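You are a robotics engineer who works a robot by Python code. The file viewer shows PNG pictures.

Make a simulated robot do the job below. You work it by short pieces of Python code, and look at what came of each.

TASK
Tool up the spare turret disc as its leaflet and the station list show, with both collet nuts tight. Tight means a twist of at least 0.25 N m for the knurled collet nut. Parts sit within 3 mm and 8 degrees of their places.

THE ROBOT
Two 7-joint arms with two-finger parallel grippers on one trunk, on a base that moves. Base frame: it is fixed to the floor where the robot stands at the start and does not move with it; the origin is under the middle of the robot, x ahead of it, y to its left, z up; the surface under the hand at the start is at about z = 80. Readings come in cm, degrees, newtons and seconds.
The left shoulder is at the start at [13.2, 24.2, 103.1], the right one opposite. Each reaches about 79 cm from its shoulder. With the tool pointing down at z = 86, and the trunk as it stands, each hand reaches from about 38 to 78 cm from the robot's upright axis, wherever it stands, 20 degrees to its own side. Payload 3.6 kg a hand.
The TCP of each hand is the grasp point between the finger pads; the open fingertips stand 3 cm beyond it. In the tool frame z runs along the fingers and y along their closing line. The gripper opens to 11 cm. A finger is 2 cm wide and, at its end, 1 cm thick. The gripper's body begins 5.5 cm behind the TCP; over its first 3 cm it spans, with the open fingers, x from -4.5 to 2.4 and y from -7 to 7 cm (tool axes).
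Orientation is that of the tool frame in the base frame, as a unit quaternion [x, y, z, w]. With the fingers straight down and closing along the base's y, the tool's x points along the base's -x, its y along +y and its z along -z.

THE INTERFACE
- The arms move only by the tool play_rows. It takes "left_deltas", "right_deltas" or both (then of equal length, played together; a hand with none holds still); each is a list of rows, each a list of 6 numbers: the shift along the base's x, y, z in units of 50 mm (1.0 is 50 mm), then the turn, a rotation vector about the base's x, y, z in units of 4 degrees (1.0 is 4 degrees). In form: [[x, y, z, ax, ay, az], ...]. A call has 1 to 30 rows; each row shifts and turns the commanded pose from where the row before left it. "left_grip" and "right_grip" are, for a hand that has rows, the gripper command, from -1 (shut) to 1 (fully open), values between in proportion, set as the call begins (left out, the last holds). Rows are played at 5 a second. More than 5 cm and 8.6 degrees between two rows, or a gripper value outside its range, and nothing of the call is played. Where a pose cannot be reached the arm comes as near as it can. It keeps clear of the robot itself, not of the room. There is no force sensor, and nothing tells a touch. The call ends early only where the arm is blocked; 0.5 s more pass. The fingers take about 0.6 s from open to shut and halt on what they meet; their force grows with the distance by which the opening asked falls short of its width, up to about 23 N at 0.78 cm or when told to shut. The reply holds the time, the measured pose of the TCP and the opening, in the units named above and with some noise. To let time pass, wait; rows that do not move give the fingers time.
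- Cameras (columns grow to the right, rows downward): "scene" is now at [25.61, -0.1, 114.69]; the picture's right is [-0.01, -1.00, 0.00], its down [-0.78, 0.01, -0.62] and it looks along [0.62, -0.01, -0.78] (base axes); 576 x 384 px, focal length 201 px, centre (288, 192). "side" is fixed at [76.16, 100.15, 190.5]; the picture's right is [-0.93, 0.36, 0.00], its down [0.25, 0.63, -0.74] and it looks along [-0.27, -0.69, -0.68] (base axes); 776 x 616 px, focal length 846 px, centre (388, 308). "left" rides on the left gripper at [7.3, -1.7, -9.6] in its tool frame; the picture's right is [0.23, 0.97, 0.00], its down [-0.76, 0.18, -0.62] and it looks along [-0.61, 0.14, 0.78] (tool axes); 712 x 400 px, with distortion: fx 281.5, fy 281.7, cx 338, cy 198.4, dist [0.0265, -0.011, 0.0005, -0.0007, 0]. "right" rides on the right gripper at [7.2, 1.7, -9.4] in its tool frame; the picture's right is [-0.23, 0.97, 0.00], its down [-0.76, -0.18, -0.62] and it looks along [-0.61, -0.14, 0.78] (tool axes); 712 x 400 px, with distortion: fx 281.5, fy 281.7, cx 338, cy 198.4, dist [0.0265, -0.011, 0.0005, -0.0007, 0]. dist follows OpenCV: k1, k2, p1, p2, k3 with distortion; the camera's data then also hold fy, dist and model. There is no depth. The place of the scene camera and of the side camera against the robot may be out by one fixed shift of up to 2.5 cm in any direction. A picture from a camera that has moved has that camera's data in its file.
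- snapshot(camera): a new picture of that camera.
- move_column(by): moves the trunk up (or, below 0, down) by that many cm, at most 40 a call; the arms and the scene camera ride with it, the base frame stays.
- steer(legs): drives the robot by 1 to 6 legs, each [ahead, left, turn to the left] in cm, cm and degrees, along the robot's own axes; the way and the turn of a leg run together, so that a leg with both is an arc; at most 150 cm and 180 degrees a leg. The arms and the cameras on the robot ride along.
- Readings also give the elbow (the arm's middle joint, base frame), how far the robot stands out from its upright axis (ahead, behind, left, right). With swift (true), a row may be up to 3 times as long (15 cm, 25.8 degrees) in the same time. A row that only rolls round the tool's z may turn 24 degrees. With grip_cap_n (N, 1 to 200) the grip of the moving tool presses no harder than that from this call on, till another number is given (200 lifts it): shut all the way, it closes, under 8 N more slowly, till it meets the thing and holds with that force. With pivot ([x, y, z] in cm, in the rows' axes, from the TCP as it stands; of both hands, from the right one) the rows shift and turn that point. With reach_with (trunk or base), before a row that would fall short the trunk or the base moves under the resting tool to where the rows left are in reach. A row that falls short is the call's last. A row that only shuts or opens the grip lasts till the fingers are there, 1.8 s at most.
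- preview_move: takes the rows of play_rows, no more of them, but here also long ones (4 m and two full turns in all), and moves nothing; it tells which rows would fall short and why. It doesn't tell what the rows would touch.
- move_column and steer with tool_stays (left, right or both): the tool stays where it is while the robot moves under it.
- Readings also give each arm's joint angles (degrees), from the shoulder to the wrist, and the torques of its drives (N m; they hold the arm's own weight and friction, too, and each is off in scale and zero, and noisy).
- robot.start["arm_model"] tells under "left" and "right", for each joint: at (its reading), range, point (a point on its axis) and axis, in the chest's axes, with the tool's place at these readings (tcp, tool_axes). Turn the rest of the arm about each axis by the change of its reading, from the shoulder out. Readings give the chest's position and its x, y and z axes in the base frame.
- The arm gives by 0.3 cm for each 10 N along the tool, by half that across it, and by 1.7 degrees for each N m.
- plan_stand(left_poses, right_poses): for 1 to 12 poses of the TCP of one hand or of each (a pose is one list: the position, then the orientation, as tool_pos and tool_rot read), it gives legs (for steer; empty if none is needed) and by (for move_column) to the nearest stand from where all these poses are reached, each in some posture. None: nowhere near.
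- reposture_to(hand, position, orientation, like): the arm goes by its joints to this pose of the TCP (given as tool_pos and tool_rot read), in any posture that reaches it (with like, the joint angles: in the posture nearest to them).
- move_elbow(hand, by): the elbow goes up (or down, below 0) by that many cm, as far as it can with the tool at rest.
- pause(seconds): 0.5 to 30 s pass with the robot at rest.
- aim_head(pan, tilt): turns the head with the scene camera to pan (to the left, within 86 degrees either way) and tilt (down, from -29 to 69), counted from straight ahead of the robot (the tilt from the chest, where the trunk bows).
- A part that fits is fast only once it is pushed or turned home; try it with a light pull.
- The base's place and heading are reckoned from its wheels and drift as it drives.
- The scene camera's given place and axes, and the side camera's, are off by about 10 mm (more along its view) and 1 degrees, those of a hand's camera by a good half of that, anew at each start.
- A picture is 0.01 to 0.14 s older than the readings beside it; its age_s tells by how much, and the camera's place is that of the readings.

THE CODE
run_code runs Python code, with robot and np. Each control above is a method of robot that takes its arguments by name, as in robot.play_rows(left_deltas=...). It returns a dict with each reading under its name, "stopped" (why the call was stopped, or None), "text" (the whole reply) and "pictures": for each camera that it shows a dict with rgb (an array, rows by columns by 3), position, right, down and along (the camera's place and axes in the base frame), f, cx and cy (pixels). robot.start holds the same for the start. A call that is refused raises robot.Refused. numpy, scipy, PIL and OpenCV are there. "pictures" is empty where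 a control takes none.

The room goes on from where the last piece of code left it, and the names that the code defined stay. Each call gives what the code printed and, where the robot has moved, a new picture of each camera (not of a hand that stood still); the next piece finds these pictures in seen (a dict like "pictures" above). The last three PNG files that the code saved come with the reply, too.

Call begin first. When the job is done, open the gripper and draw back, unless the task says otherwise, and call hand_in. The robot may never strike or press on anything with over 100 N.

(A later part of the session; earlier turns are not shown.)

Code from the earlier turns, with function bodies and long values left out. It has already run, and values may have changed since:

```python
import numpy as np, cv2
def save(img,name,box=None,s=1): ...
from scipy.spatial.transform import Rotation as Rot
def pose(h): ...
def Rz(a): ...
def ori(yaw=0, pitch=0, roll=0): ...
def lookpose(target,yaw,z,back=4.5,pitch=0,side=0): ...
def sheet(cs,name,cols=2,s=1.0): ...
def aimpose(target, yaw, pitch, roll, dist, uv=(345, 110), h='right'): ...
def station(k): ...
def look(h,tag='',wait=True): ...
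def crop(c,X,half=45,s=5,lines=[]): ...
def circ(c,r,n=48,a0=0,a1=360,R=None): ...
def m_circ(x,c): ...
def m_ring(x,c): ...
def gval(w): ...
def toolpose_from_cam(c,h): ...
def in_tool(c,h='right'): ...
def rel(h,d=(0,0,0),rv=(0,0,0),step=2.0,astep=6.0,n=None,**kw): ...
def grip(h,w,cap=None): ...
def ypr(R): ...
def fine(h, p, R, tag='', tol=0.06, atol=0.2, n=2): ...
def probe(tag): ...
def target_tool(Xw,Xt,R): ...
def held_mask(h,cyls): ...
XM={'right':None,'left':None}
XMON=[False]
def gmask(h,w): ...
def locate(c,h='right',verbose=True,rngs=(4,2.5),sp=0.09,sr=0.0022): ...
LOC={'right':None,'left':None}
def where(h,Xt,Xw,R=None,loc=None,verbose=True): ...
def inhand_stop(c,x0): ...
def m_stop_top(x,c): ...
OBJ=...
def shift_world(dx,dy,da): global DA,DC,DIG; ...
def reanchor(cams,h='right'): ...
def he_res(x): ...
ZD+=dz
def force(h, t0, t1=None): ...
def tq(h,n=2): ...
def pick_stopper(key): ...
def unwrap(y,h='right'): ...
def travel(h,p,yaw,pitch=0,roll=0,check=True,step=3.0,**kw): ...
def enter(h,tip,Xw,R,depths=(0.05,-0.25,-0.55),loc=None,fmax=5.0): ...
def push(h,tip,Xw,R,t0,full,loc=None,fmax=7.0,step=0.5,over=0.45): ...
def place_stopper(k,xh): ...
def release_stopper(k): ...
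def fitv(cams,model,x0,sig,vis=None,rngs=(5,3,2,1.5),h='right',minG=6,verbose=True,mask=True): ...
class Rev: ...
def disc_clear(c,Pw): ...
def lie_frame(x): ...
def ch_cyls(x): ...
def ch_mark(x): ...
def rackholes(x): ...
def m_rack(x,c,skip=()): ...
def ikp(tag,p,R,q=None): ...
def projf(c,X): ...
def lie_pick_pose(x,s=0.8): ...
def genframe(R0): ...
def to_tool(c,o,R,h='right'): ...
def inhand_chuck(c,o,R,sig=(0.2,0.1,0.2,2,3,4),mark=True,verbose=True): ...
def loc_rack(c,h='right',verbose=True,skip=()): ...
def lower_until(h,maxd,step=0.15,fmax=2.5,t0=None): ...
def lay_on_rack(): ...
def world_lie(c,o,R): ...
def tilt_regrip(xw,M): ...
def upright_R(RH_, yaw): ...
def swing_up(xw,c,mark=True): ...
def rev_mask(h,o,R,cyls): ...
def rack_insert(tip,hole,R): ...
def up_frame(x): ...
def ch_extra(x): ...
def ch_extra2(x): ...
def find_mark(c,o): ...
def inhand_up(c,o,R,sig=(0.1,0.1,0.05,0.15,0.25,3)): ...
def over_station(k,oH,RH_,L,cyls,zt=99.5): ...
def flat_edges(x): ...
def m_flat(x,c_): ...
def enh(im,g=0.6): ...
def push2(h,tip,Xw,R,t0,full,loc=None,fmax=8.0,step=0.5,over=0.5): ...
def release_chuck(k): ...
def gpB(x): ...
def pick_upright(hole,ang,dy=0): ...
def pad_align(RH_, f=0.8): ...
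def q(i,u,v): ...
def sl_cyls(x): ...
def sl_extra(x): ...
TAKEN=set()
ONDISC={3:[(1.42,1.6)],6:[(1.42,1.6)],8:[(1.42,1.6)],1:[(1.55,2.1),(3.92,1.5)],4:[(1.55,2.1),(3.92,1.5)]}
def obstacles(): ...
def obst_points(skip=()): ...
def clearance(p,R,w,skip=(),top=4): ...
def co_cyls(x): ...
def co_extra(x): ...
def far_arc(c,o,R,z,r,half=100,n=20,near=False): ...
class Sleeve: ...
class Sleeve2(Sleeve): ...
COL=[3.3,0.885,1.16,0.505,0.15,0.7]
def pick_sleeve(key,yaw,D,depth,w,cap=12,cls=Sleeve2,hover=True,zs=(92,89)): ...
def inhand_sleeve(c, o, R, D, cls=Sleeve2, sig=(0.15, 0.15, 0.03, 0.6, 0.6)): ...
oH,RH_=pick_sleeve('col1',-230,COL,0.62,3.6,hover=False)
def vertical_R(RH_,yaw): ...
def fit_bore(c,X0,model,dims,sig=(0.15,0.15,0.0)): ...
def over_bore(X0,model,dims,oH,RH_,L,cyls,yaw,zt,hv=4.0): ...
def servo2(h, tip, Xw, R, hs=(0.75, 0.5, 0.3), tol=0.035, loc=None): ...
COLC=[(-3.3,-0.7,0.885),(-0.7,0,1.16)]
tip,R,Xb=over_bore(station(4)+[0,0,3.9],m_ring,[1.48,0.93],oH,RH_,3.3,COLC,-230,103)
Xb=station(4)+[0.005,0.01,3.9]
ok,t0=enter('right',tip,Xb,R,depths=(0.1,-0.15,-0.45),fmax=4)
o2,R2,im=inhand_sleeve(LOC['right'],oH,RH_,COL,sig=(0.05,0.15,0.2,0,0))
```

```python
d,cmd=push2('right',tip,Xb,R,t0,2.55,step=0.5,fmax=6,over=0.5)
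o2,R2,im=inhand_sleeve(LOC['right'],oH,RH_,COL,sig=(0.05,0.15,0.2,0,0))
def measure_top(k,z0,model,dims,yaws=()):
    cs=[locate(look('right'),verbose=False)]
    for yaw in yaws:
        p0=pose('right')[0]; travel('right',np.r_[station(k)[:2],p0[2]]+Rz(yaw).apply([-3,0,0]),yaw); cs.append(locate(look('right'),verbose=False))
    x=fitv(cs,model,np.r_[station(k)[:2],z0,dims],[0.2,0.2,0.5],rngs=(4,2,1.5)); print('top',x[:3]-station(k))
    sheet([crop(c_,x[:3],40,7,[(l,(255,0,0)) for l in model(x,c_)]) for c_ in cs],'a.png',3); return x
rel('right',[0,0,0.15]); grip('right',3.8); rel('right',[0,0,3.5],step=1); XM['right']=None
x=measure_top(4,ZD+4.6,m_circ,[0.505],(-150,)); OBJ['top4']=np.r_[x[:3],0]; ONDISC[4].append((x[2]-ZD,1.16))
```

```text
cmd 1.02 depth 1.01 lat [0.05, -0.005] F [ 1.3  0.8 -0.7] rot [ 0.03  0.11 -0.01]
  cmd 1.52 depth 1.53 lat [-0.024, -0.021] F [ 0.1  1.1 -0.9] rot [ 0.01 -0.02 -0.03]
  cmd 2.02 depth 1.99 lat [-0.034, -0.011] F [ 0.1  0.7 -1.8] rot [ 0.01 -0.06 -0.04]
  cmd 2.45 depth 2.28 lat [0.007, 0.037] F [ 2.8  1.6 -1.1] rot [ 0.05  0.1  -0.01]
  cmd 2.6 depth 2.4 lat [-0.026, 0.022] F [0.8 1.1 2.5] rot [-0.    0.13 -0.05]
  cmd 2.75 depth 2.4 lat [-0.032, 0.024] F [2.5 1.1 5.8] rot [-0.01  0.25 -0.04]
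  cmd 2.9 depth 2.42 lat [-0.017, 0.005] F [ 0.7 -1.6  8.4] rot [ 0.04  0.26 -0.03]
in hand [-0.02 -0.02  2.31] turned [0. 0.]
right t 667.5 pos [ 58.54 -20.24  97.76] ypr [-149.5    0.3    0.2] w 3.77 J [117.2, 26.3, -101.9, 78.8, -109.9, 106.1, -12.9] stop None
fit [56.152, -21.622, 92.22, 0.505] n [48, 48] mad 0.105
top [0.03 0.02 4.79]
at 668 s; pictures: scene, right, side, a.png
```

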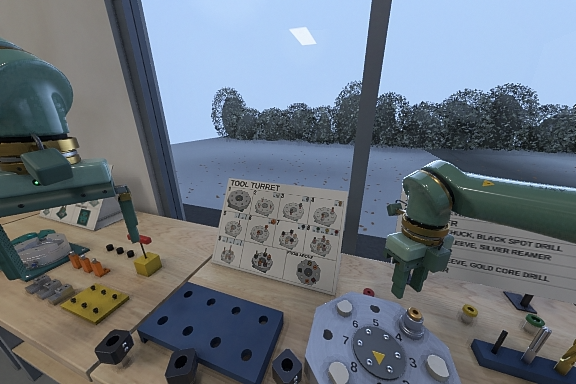

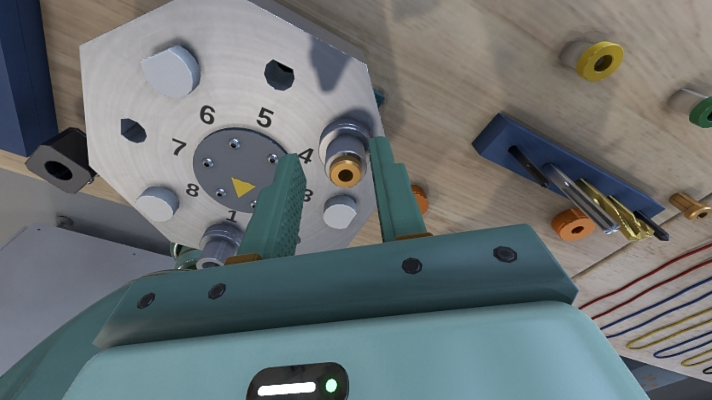

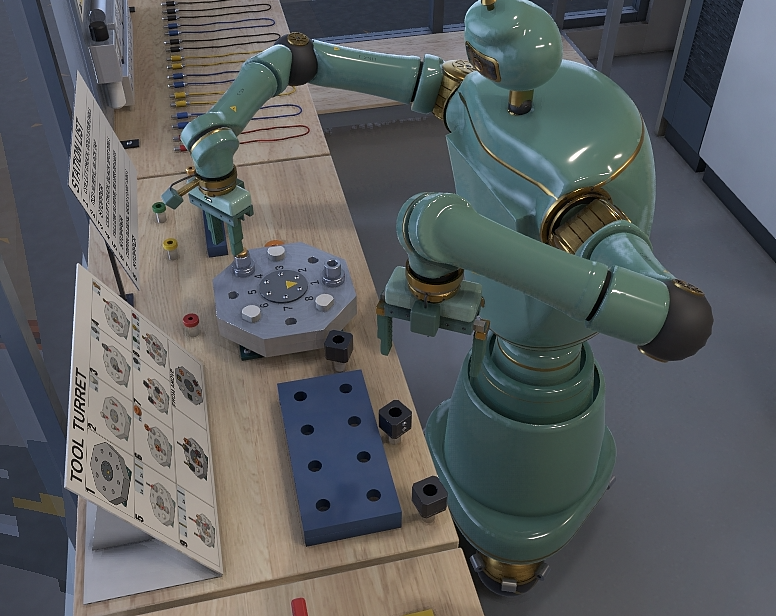

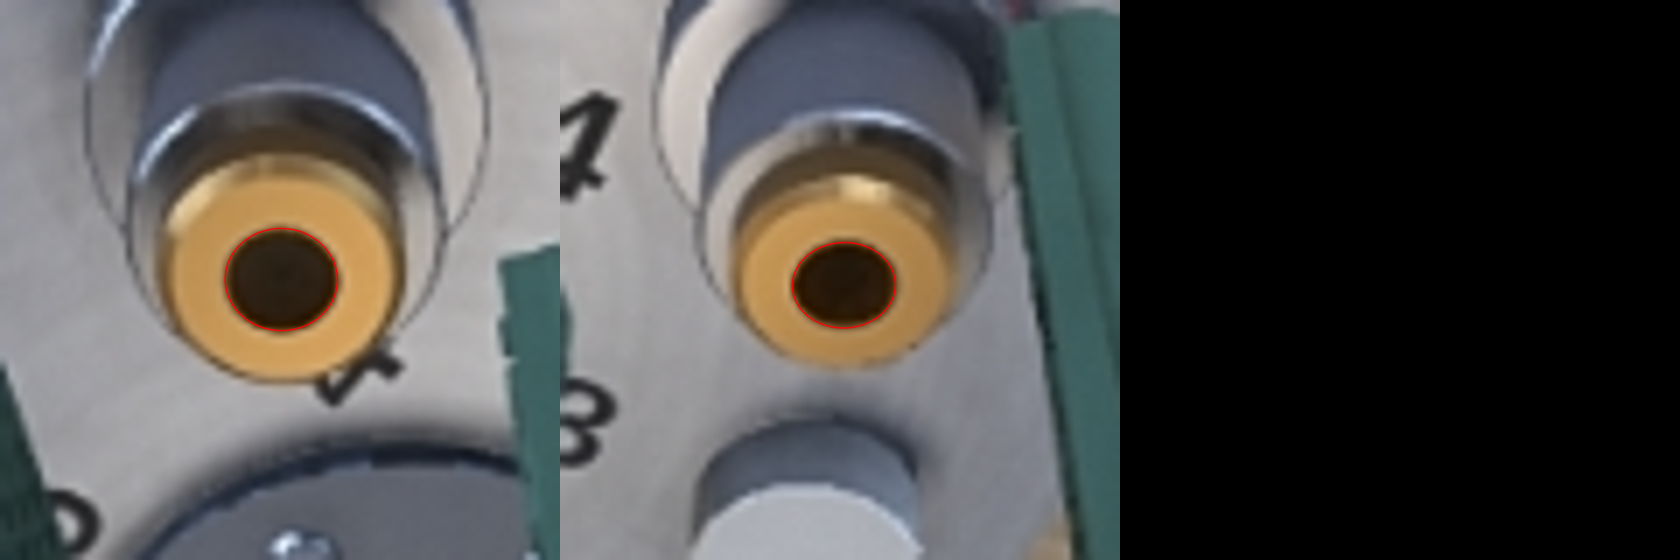

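```python
rel('right',[0,0,3])
pp,o=aimpose(station(4)+[0,0,4],-235,38,0,22,(340,170)); print(pp,clearance(pp,o,8))
pp2,o2_=aimpose(station(4)+[0,0,4],-100,38,0,21,(340,170)); print(pp2,clearance(pp2,o2_,8))
travel('right',pp2+[0,0,3],-100,38,grip=gval(8)); rel('right',[0,0,-2]); c=locate(look('right'),verbose=False)
print(c['position'])
L=[(circ(station(4)+[0,0,z],r),(255,0,0)) for z,r in((3.9,1.16),(4.8,1.04),(3.9,1.5))]
sheet([enh(crop(c,station(4)+[0,0,3],45,8)[::-1,::-1]),crop(c,station(4)+[0,0,3],45,8,L)[::-1,::-1]],'a.png')
```

```text
[ 60.56 -29.6   95.85] [(3.17, 'list', 'wrist'), (6.23, 'st4_2', 'tip-'), (6.24, 'st4_1', 'tip-'), (6.47, 'ream_t', 'cam')]
[ 58.34 -13.78  95.51] [(4.38, 'hub', 'tip-'), (5.08, 'disc', 'tip-'), (5.39, 'st4_2', 'tip-'), (5.4, 'st4_1', 'tip-')]
right t 671.1 pos [ 58.68 -13.81  98.83] ypr [-99.9  37.7   0. ] w 8.01 J [123.3, -11.8, -130.9, 46.5, -115.5, 135.3, -86.3] stop None
[ 62.54  -1.59 100.2 ]
at 672 s; pictures: scene, right, side, a.png
```

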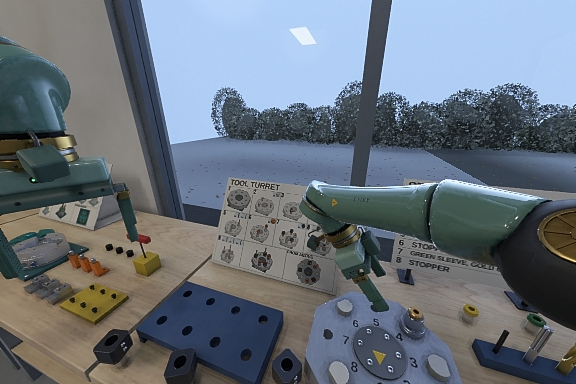

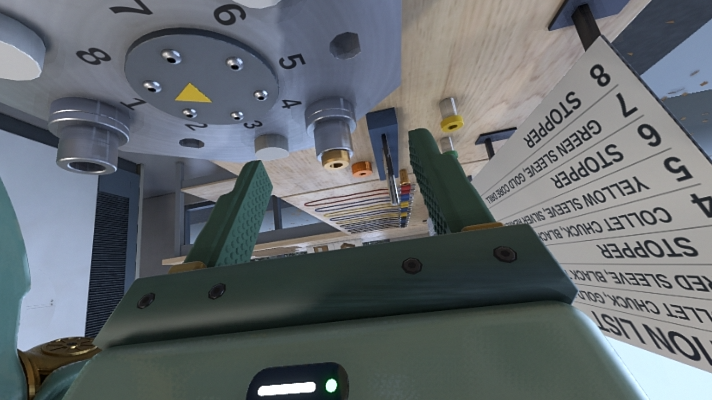

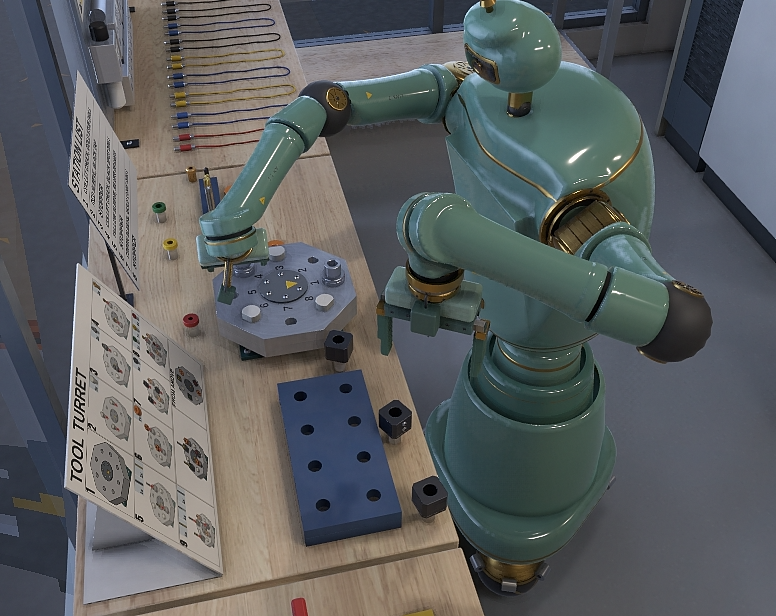

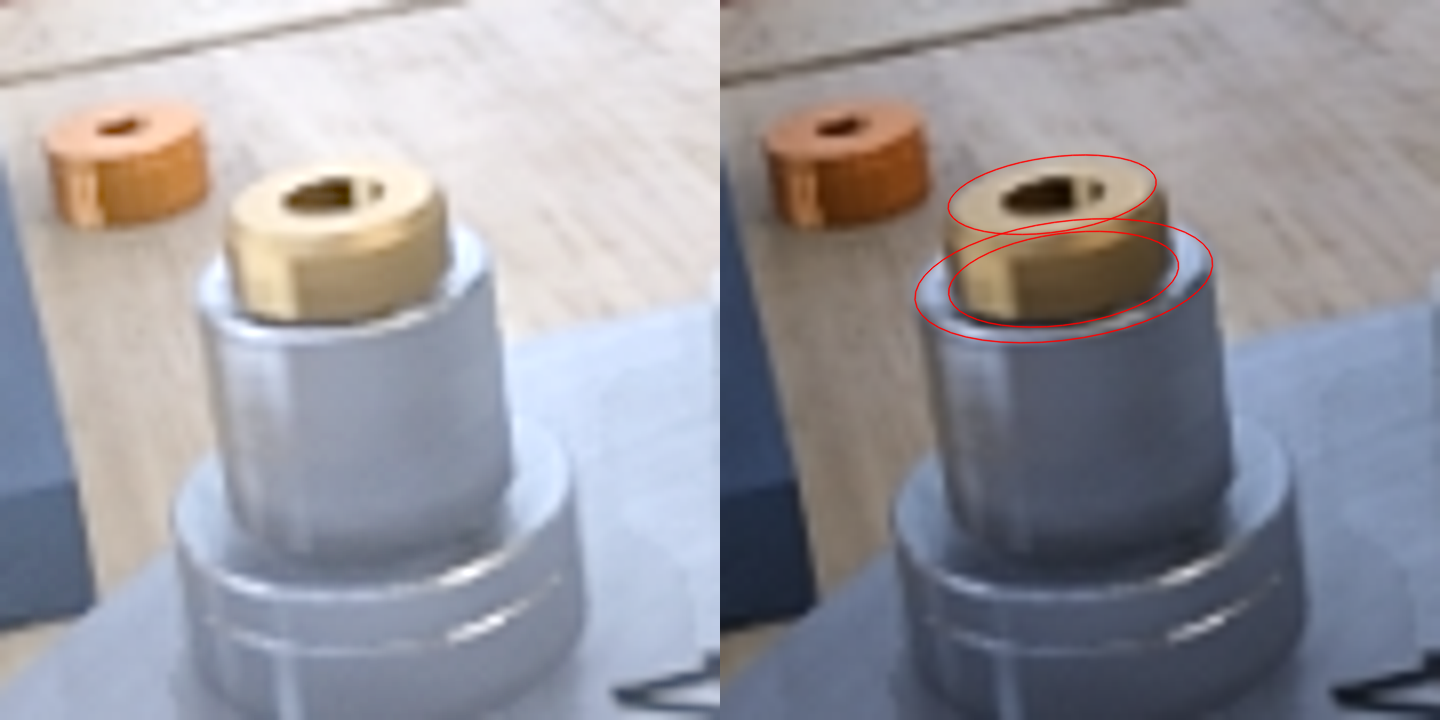

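```python
import inspect
XM['right']=None
rel('right',[0,0,4])
travel('right',[58,-18,102],-100,0)
for yaw in (-100,-140,-180,-230):
    print(yaw,clearance([57.87,-65.0,83.27-0.7+3],ori(yaw),3.6,('col2',)))
travel('right',[56,-58,101],-100,0,grip=gval(3.6))
c=look('right'); 
M=Sleeve2(up_frame); x=np.r_[OBJ['col2'][:3],0,0,0,COL]
x=fitv([c],M,x,[0.5,0.5],M.vis,rngs=(7,5,3,1.5),verbose=True); print(x[:3])
save(M.show(x,c,None,45,7),'a.png')
```

```text
right t 675.0 pos [ 58.2  -17.98 102.04] ypr [-99.8   0.7  -0. ] w 8.01 J [122.4, 22.7, -101.8, 76.7, -107.9, 110.7, -63.6] stop None
-100 [(1.75, 'toolrack', 'tip-'), (4.13, 'spot_t', 'fing-'), (4.81, 'stub_t', 'cam'), (4.96, 'core_t', 'cam')]
-140 [(0.24, 'toolrack', 'tip-'), (1.92, 'list', 'cam'), (2.44, 'spot_t', 'fing-'), (4.68, 'stub_t', 'body')]
-180 [(0.25, 'toolrack', 'tip-'), (2.46, 'spot_t', 'fing-'), (3.1, 'list', 'cam'), (4.54, 'stub_t', 'body')]
-230 [(1.99, 'toolrack', 'tip-'), (4.46, 'spot_t', 'body'), (5.43, 'stub_t', 'body'), (5.95, 'list', 'body')]
right t 678.3 pos [ 56.08 -57.94 101.35] ypr [-100.    -0.5   -0. ] w 3.6 J [130.1, 57.8, -118.0, 59.3, -112.9, 114.2, -118.9] stop None
fit [57.96, -65.381, 83.27, 0.0, 0.0, 0.0, 3.3, 0.885, 1.16, 0.505, 0.15, 0.7] n [24] mad 0.092
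[ 57.96 -65.38  83.27]
at 679 s; pictures: scene, right, side, a.png
```

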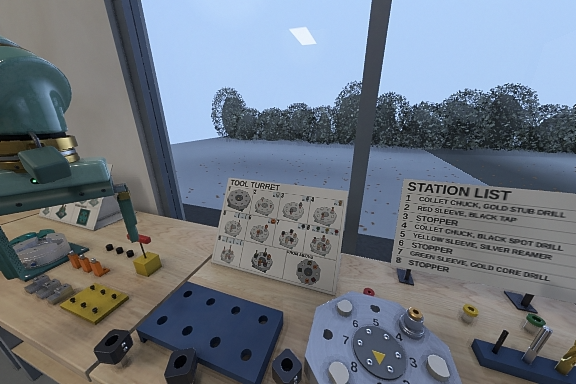

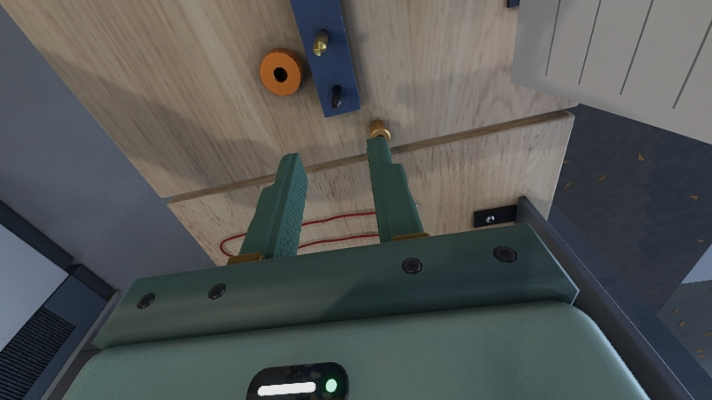

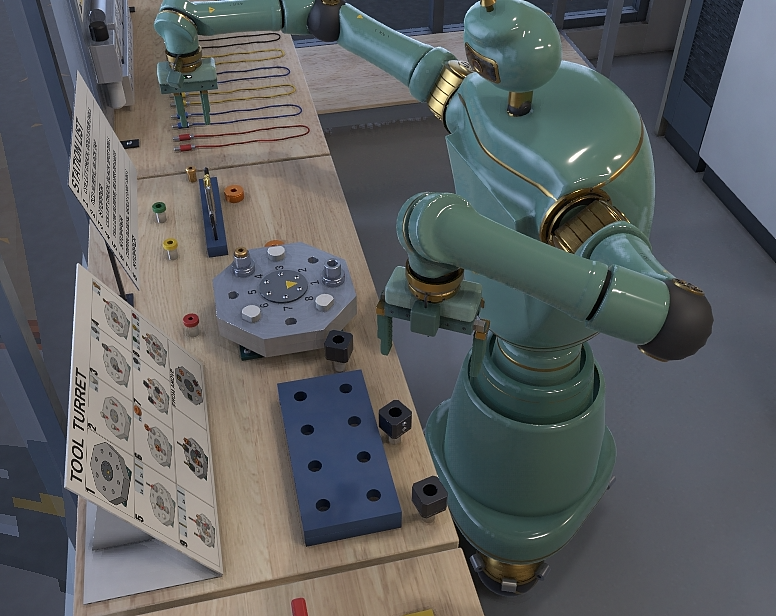

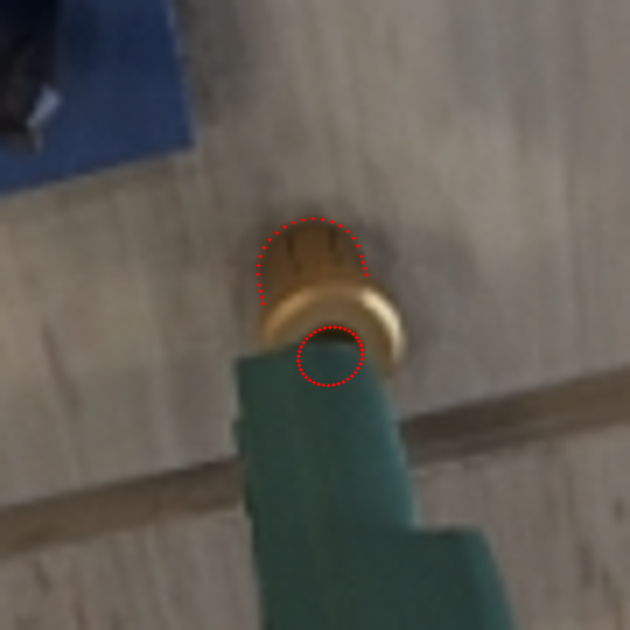

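```python
OBJ['col2'][:2]=x[:2]
p0=pose('right')[0]
t=robot.preview_move(right_deltas=[list((np.array([x[0],x[1],99])-p0)/5)+[0,0,0],[0,0,-(99-85.5)/5,0,0,0]])['text']; print(t)
if t.startswith('every'):
    r=pick_sleeve('col2',-100,COL,0.7,3.6)
    print(r)
```

```text
every row is in reach
[(2.12, 'toolrack', 'tip-'), (4.49, 'spot_t', 'fing-'), (4.87, 'stub_t', 'cam'), (5.32, 'core_t', 'cam')]
right t 679.8 pos [ 57.54 -65.16  98.7 ] ypr [-100.1   -0.3   -0. ] w 3.6 J [118.4, 47.0, -118.5, 23.7, -107.4, 113.6, -142.5] stop None
fine [ 58.06 -65.63  91.51] [-99.99   0.01   0.02] err [-0.1   0.25  0.06] [ 0.01  0.02 -0.01]
[ 58.02 -65.46  83.27]
in tool [-0.05  0.07  2.37] [ 0. -0. -1.] world [ 58.03 -65.34  83.27]
w 2.22
in hand [-0.02 -0.04  2.35] turned [0.97 0.49]
(array([-0.02, -0.04,  2.35]), array([[ 1.  ,  0.  ,  0.01],
       [-0.  , -1.  ,  0.02],
       [ 0.01, -0.02, -1.  ]]))
at 690 s; pictures: scene, right, side, a.png
```

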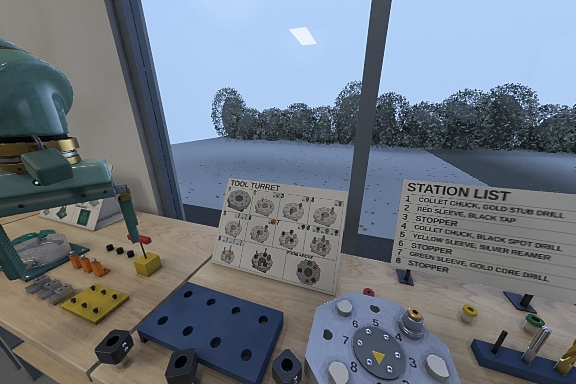

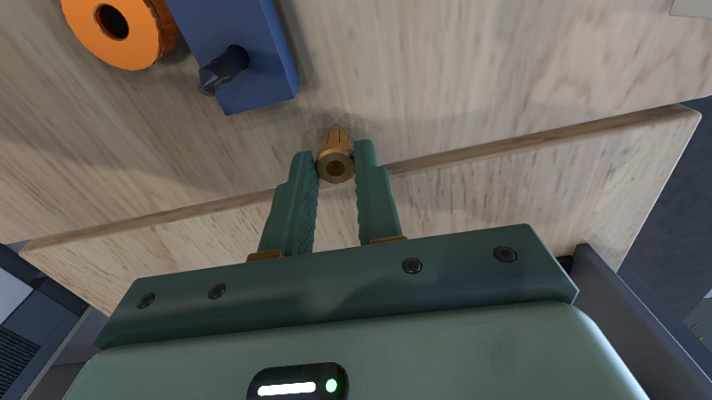

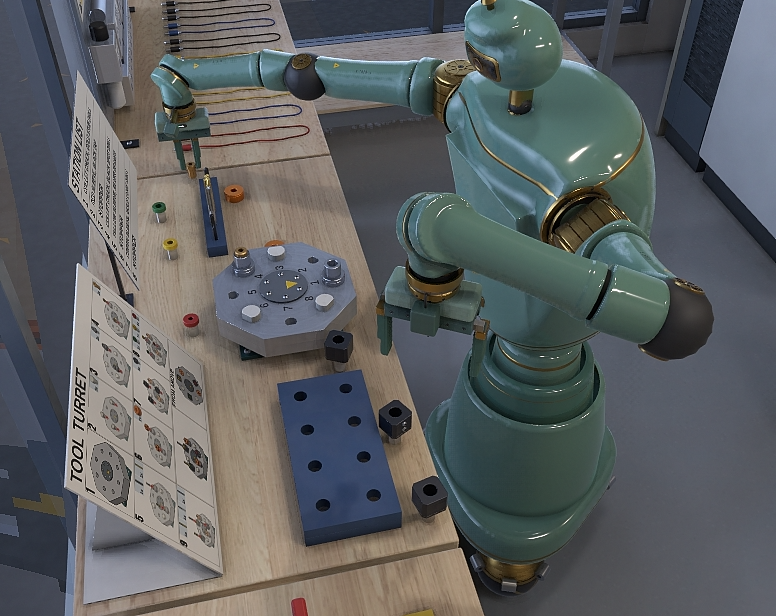

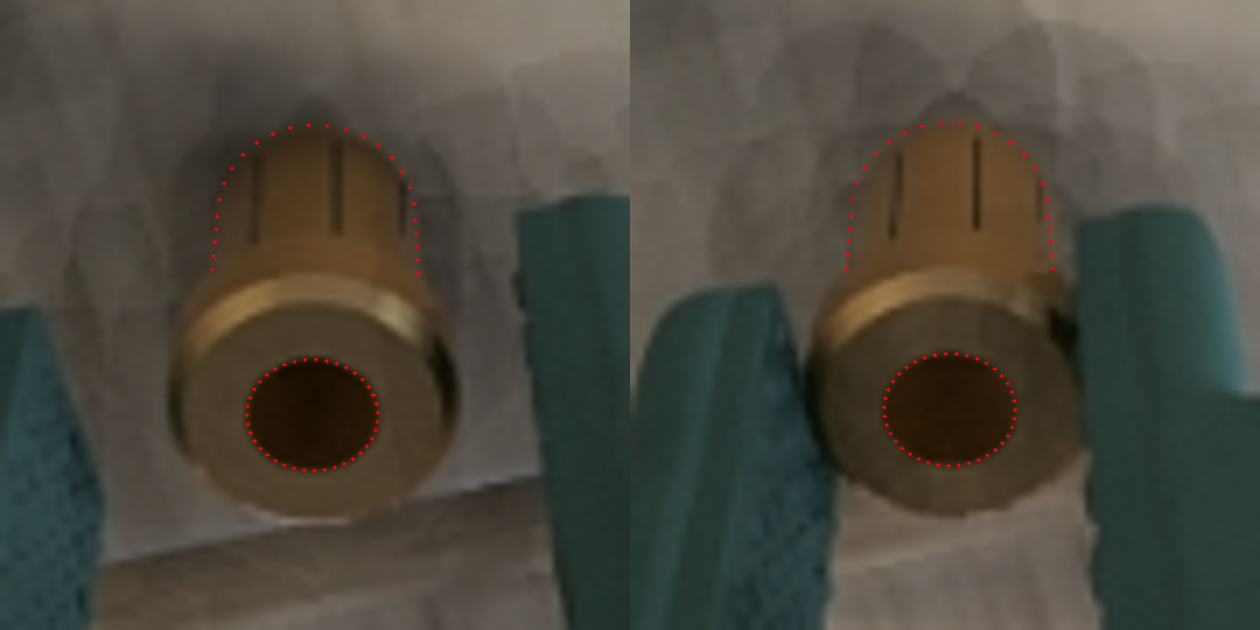

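```python
oH,RH_=r
print(station(1))
for yaw in (-100,-140,-180,-220):
    print(yaw,clearance(station(1)+[0,0,4.8+2.35],ori(yaw),3.6,('col2',)))
rel('right',[0,0,6],step=1.5)
travel('right',[52,-58,103],-100,0)
travel('right',[45,-30,103],-150,0)
X0=station(1)+[0,0,3.9]
L=3.3
R=vertical_R(RH_,-180); tip=oH-RH_[:,2]*L; y_,p_,r_=ypr(R)
XM['right']=rev_mask('right',oH,RH_,COLC)
pp=target_tool(X0,tip,R); pp[2]=103
travel('right',pp,y_,p_,r_,step=2.5)
c=look('right'); o2,R2,im=inhand_sleeve(c,oH,RH_,COL)
e,rv=where('right',tip,X0+[0,0,3],R)
save(im,'a.png')
```

```text
[ 41.57 -13.08  87.43]
-100 [(0.38, 'st1_1', 'tip-'), (2.6, 'st1_0', 'tip+'), (4.06, 'hub', 'tip+'), (4.15, 'disc', 'tip+')]
-140 [(0.38, 'st1_1', 'tip+'), (2.6, 'st1_0', 'tip+'), (4.12, 'hub', 'tip+'), (4.15, 'disc', 'tip+')]
-180 [(0.38, 'st1_1', 'tip+'), (2.6, 'st1_0', 'tip+'), (3.69, 'st8_0', 'tip-'), (4.15, 'disc', 'tip+')]
-220 [(0.38, 'st1_1', 'tip-'), (2.6, 'st1_0', 'tip+'), (3.71, 'st8_0', 'tip-'), (4.15, 'disc', 'tip+')]
right t 693.0 pos [ 52.23 -57.98 102.99] ypr [-100.     0.1    0.3] w 2.22 J [136.9, 65.5, -119.0, 71.9, -118.2, 118.6, -116.2] stop None
right t 695.5 pos [ 44.77 -29.85 102.81] ypr [-150.1    0.2   -0.4] w 2.22 J [125.1, 55.5, -95.7, 116.1, -112.5, 118.0, -8.5] stop None
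right t 697.3 pos [ 41.9  -13.26 103.32] ypr [-180.    -0.6    1.4] w 2.22 J [118.4, 27.5, -86.1, 113.7, -112.9, 117.7, 48.0] stop None
in hand [ 0.01 -0.03  2.32] turned [-0.27 -0.88]
  need [-0.235, 0.209, -3.244] rot [ 0.14 -0.02 -0.17] tq [14.37, 0.68, 9.49, -1.42, -0.05, -0.03, 0.01]
at 698 s; pictures: scene, right, side, a.png
```

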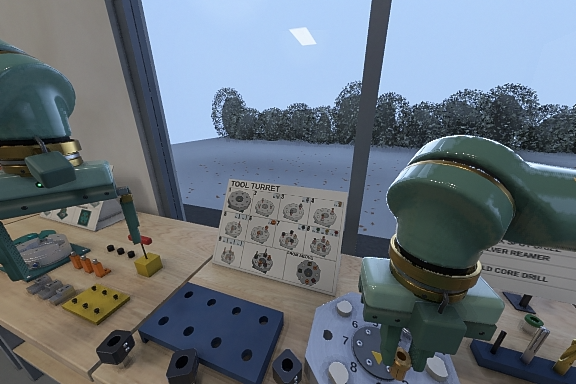

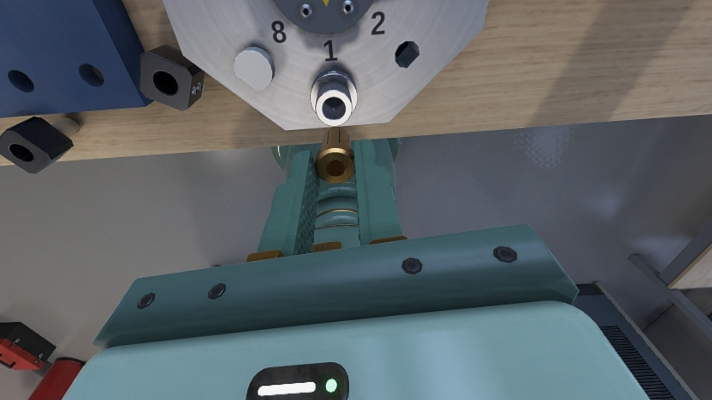

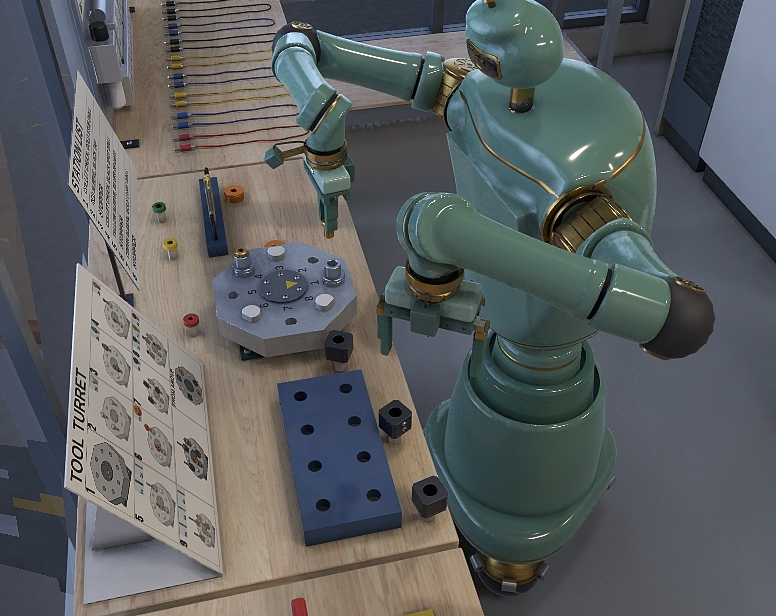

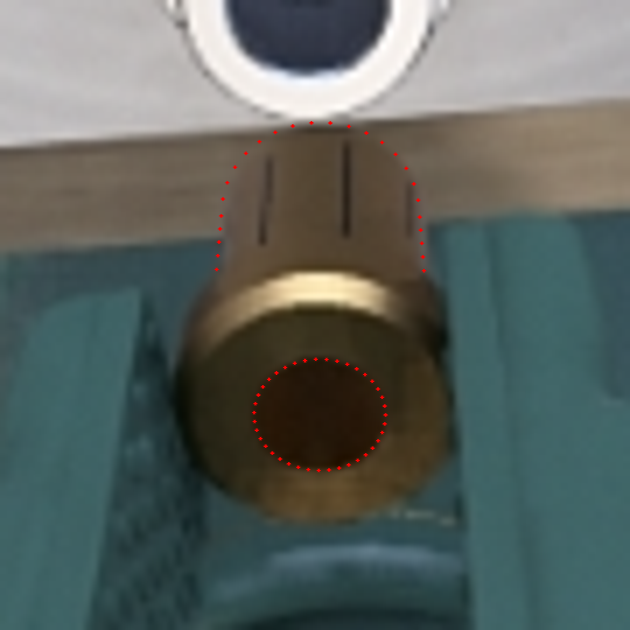

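```python
tipA=oH-RH_[:,2]*3.3; tipB=o2-R2[:,2]*3.3; print(tipA,tipB)
tip=(tipA+tipB)/2; om=(oH+o2)/2; u=(om-tip); u/=np.linalg.norm(u); print(tip,u)
RH2=np.c_[np.array([1,0,0])-u*u[0],np.cross(u,[1,0,0]),u]
R=vertical_R(RH2,-180)
e,rv=where('right',tip,X0+[0,0,3.5],R); rel('right',e,rv,step=1.0)
e,rv=where('right',tip,X0+[0,0,3.5],R); c=LOC['right']
x=fit_bore(c,X0,m_ring,[0.93,1.5]) if False else None
im0=crop(c,X0,45,7,[(circ(X0,0.93),(255,0,0)),(circ(X0,1.5),(255,0,0))])
rel('right',e+[0,0,1.2-3.5],step=1.0)
servo2('right',tip,X0,R)
c=LOC['right']; sheet([im0,crop(c,X0,45,7,[(circ(X0,0.93),(255,0,0)),(circ(X0,1.5),(255,0,0))])],'a.png')
```

```text
[-0.05 -0.09  5.65] [ 0.03 -0.07  5.62]
[-0.01 -0.08  5.63] [ 0.    0.01 -1.  ]
  need [-0.277, 0.221, -2.763] rot [ 0.28  0.44 -0.16] tq [14.14, 0.31, 9.55, -1.63, -0.09, 0.0, -0.02]
  need [0.165, -0.131, -0.056] rot [-0.2   0.3  -0.17] tq [14.78, 0.48, 10.03, -1.13, -0.05, 0.01, 0.03]
  need [0.094, -0.027, -1.15] rot [-0.24  0.19 -0.13] tq [14.72, 0.32, 9.91, -0.9, -0.05, -0.01, 0.05]
  need [0.083, -0.032, -0.748] rot [-0.24  0.21 -0.14] tq [14.94, 0.53, 9.84, -0.94, -0.04, -0.02, -0.01]
  need [-0.058, -0.056, -0.391] rot [-0.21  0.28 -0.13] tq [14.78, 0.56, 10.26, -0.78, -0.03, -0.07, 0.02]
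  need [-0.021, -0.042, -0.325] rot [-0.25  0.25 -0.15] tq [14.38, 0.49, 10.06, -1.21, -0.06, -0.01, -0.01]
  need [0.02, -0.037, -0.26] rot [-0.23  0.28 -0.14] tq [14.47, 0.46, 9.8, -0.71, -0.03, -0.02, 0.03]
  need [-0.057, 0.049, -0.395] rot [-0.22  0.27 -0.13] tq [14.26, -0.29, 9.69, -0.89, -0.07, 0.02, 0.04]
  need [-0.063, 0.035, -0.255] rot [-0.26  0.25 -0.13] tq [14.68, 0.22, 9.87, -0.83, -0.05, -0.03, 0.02]
  need [-0.02, 0.041, -0.288] rot [-0.27  0.27 -0.12] tq [14.66, 0.36, 9.69, -0.93, -0.08, -0.01, 0.02]
at 709 s; pictures: scene, right, side, a.png
```

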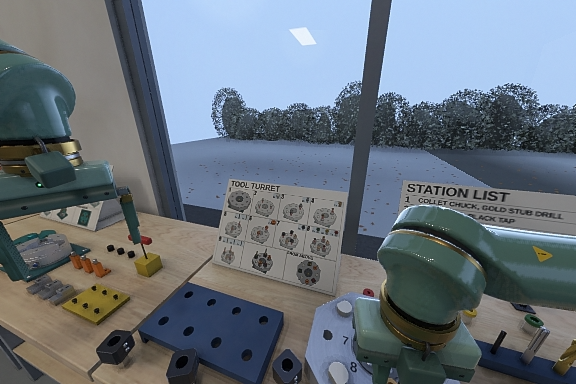

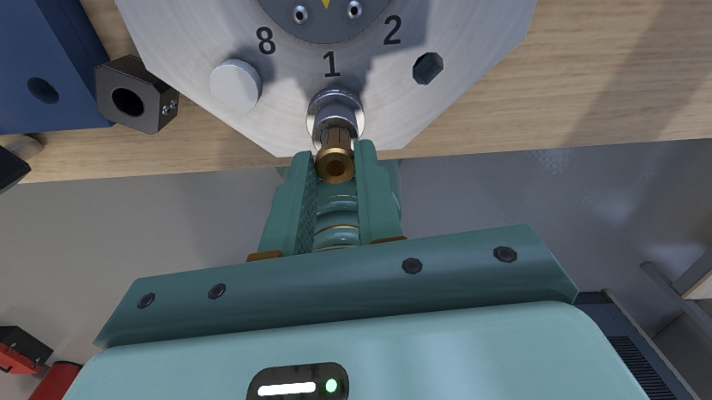

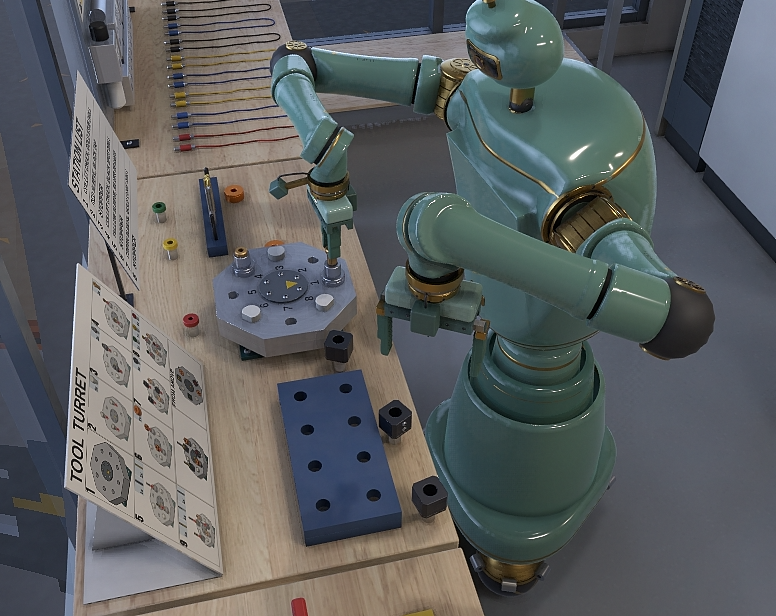

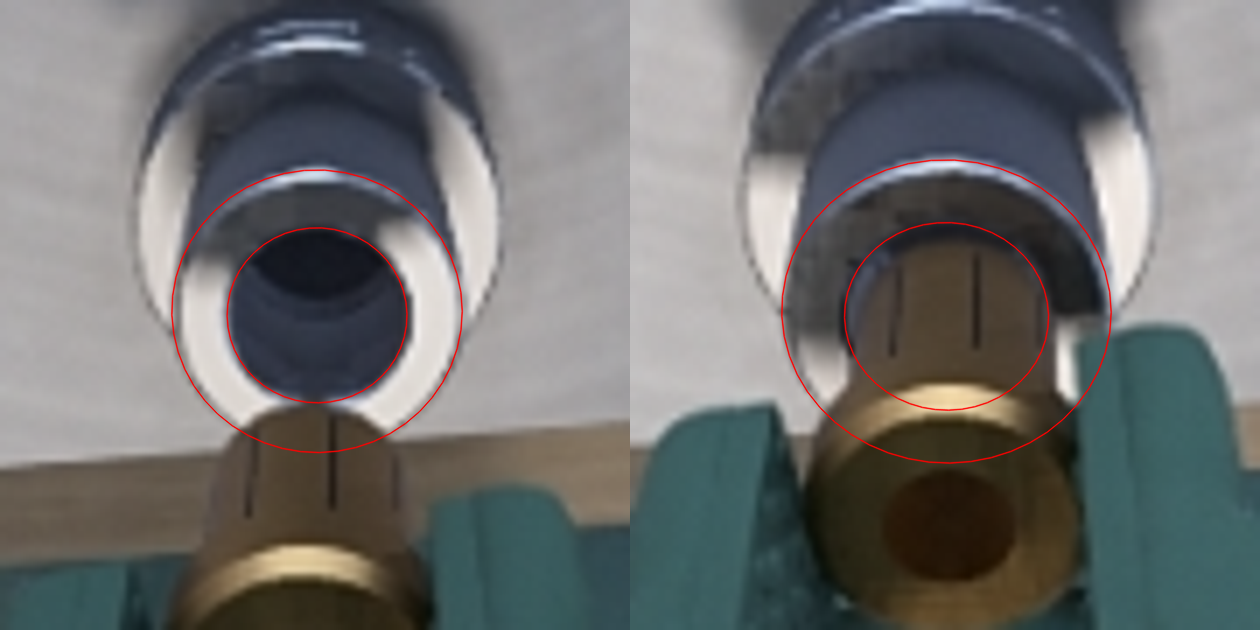

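```python
ok,t0=enter('right',tip,X0,R)
if ok:
    d,cmd=push2('right',tip,X0,R,t0,2.4,fmax=7.0,over=0.35)
c=LOC['right']; save(crop(c,X0,60,6,[(circ(X0,1.5),(255,0,0))]),'a.png')
```

```text
depth 0.01 lat [-0.058, -0.033] F [ 1.3  0.5 -1. ] rot [-0.26  0.25 -0.15]
  depth 0.2 lat [0.006, -0.025] F [ 0.4 -0.9  0.2] rot [-0.25  0.25 -0.14]
  depth 0.53 lat [0.043, 0.035] F [ 1.  -3.1  1.4] rot [-0.32  0.36 -0.14]
  cmd 1.03 depth 1.02 lat [0.115, 0.021] F [ 1.5 -0.4  0.1] rot [-0.3   0.29 -0.15]
  cmd 1.53 depth 1.57 lat [0.106, -0.007] F [ 2.1 -0.   0.4] rot [-0.27  0.31 -0.16]
  cmd 2.03 depth 2.01 lat [0.071, 0.019] F [3.  0.4 0.5] rot [-0.29  0.4  -0.13]
  cmd 2.3 depth 2.32 lat [0.05, 0.004] F [ 1.9  1.2 -2.1] rot [-0.22  0.21 -0.15]
  cmd 2.45 depth 2.39 lat [0.052, 0.004] F [ 3.3 -1.4  3. ] rot [-0.23  0.28 -0.14]
  cmd 2.6 depth 2.4 lat [0.051, 0.001] F [ 2.1 -1.5  4.7] rot [-0.21  0.2  -0.15]
  cmd 2.75 depth 2.41 lat [0.052, -0.004] F [ 1.9 -2.  10.6] rot [-0.32  0.21 -0.14]
at 726 s; pictures: scene, right, side, a.png
```

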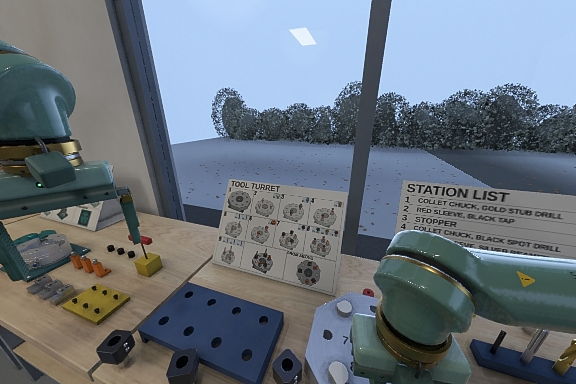

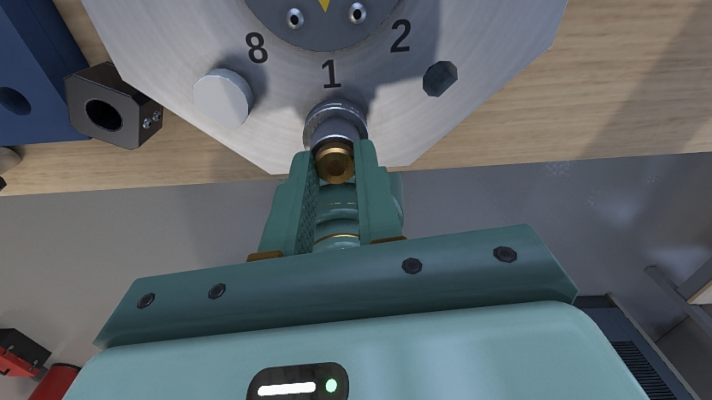

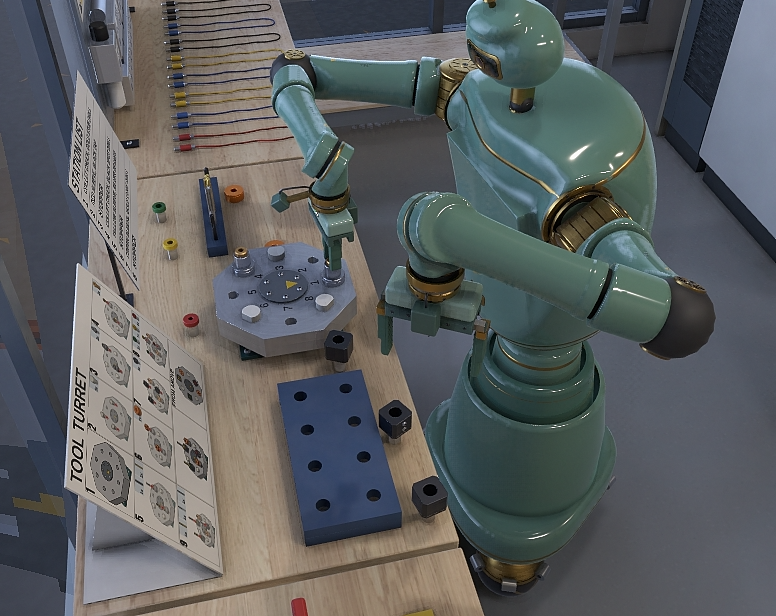

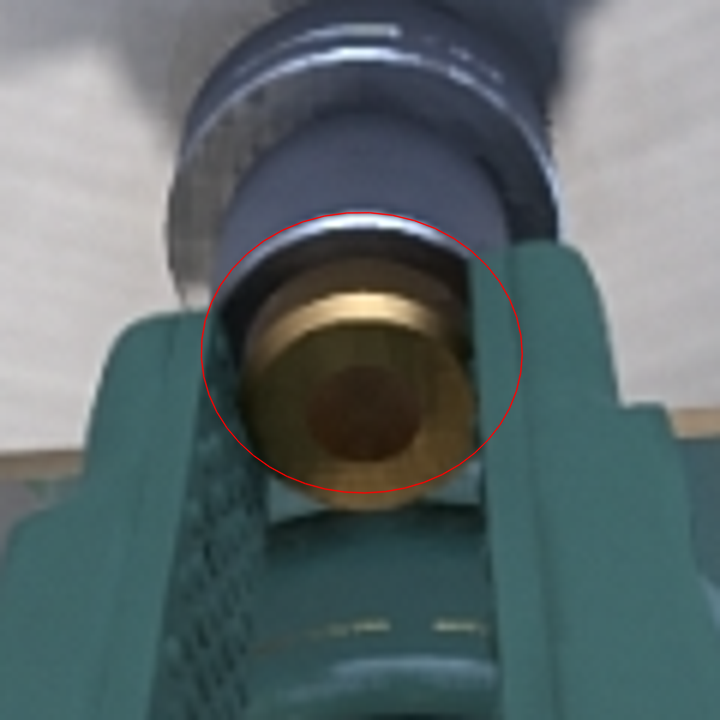

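```python
rel('right',[0,0,0.2]); grip('right',4.2); XM['right']=None
rel('right',[0,0,3.5],step=1.0)
M=Sleeve2(up_frame)
c=locate(look('right'),verbose=False)
def m_hole(x,c): return [circ(x[:3],x[3])]
x=fitv([c],m_hole,np.r_[station(1)[:2],ZD+4.8,0.505],[0.2,0.2,0.0],rngs=(4,2,1.5)); print(x[:3]-station(1))
OBJ['top1']=np.r_[x[:3],0]
ONDISC[1]=[(1.55,2.1),(3.92,1.5),(4.8,1.16)]
im0=crop(c,x[:3],45,7,[(l,(255,0,0)) for l in m_hole(x,c)])
rel('right',[0,0,102-pose('right')[0][2]])
travel('right',[50,-40,102],-150,0,grip=gval(8))
# side look at the rack's drills
for cand in [(-180,35),(-150,35),(-200,35),(-120,35)]:
    p,R_=aimpose([56,-56,85],cand[0],cand[1],0,16); print(cand,p,clearance(p,R_,8))
save(im0,'a.png')
```

```text
fit [41.579, -13.104, 92.225, 0.505] n [48] mad 0.107
[ 0.01 -0.02  4.8 ]
right t 732.5 pos [ 50.   -39.96 101.76] ypr [-150.5    0.3   -0.6] w 7.97 J [126.8, 61.8, -103.7, 100.9, -116.6, 117.7, -30.5] stop None
(-180, 35) [ 57.9  -55.32  90.37] [(0.0, 'core_t', 'fing-'), (0.0, 'list', 'cam'), (1.11, 'spot_t', 'tip+'), (2.2, 'stub_t', 'tip-')]
(-150, 35) [ 57.31 -54.46  90.37] [(0.0, 'list', 'cam'), (0.28, 'core_t', 'fing-'), (2.06, 'spot_t', 'tip+'), (2.09, 'ream_t', 'body')]
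(-200, 35) [ 58.02 -56.01  90.37] [(0.0, 'list', 'cam'), (0.57, 'spot_t', 'tip+'), (0.74, 'core_t', 'tip-'), (2.26, 'stub_t', 'tip-')]
(-120, 35) [ 56.36 -54.01  90.37] [(2.14, 'ream_t', 'cam'), (2.73, 'core_t', 'fing-'), (3.17, 'spot_t', 'tip+'), (3.39, 'stub_t', 'tip-')]
at 732 s; pictures: scene, right, side, a.png
```

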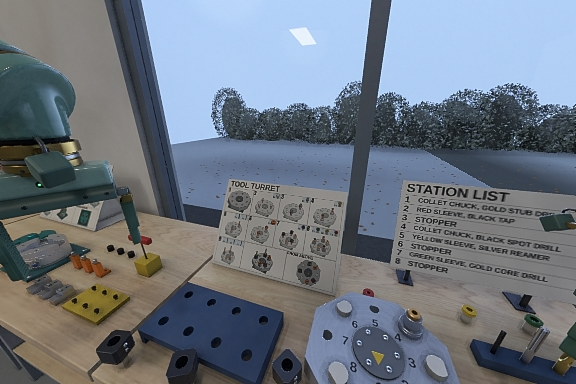

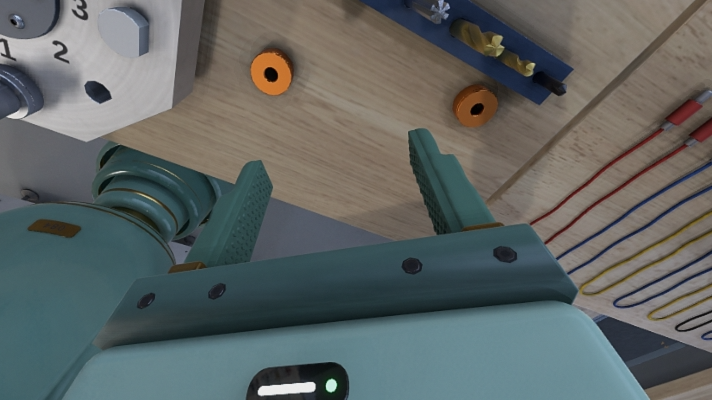

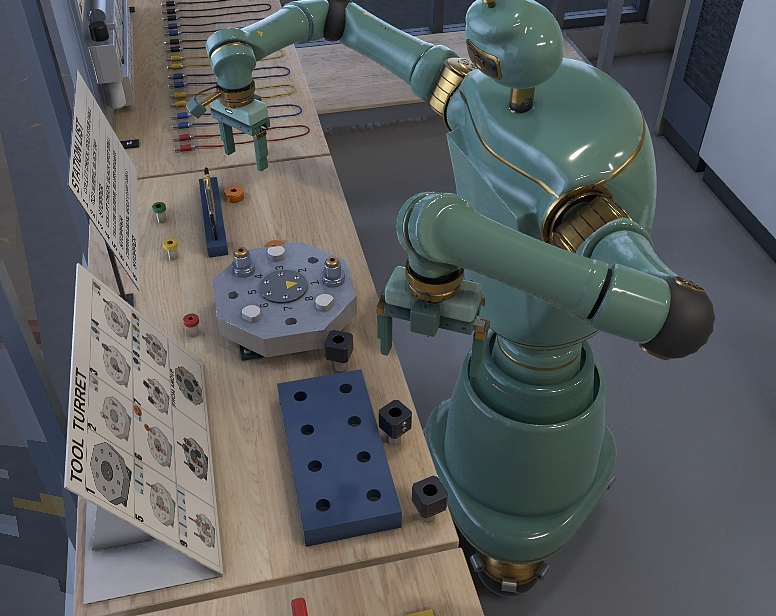

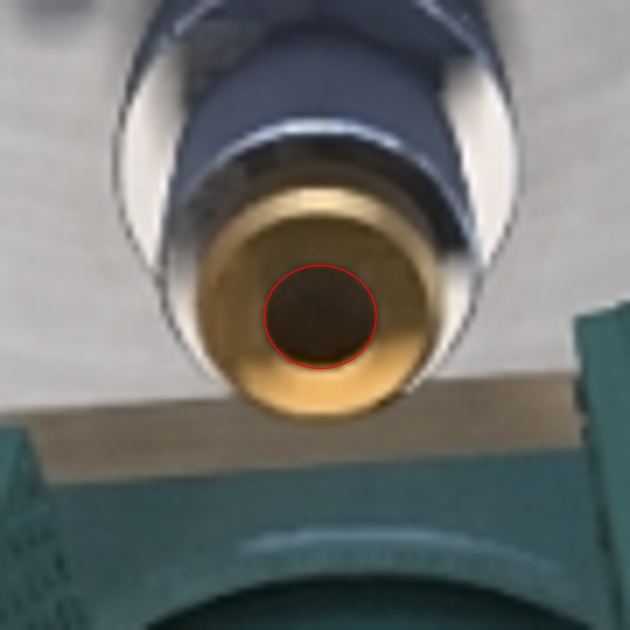

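```python
CS=[]
tg=np.array([55.8,-56.4,84.5])
for yaw,z,back in [(-188,96.5,-3.0),(-235,96.5,-3.0),(-278,96,-1.0)]:
    p,R_=lookpose(tg,yaw,z,back)
    print(yaw,p,clearance(p,R_,8))
    p0=pose('right')[0]
    if travel('right',[p[0],p[1],100],yaw):
        rel('right',[0,0,z-100]); CS.append(look('right')); rel('right',[0,0,100-z])
sheet([crop(c,tg,90,4,[]) for c in CS],'a.png',3)
```

```text
-188 [ 52.83 -55.98  96.5 ] [(3.92, 'core_t', 'tip-'), (5.72, 'stub_t', 'tip-'), (7.0, 'spot_t', 'tip+'), (7.31, 'ream_t', 'tip-')]
right t 734.2 pos [ 52.98 -56.49 100.09] ypr [172.1  -0.1   0.2] w 7.97 J [124.2, 66.7, -106.1, 74.2, -123.1, 118.1, -24.9] stop None
-235 [ 54.08 -53.94  96.5 ] [(3.08, 'core_t', 'tip-'), (5.64, 'stub_t', 'tip-'), (5.77, 'ream_t', 'tip-'), (7.8, 'spot_t', 'tip+')]
right t 738.0 pos [ 54.46 -53.96 100.01] ypr [124.8  -0.    0. ] w 7.97 J [118.2, 64.0, -98.3, 74.4, -126.0, 120.1, 24.8] stop None
-278 [ 55.94 -55.41  96.  ] [(5.98, 'stub_t', 'tip-'), (6.48, 'core_t', 'tip-'), (7.49, 'spot_t', 'tip-'), (10.54, 'ream_t', 'tip-')]
right t 742.0 pos [ 56.15 -55.39 100.24] ypr [82.1 -0.1  0.1] w 7.97 J [118.6, 60.2, -98.5, 65.4, -126.7, 121.3, 61.4] stop None
at 744 s; pictures: scene, right, side
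```

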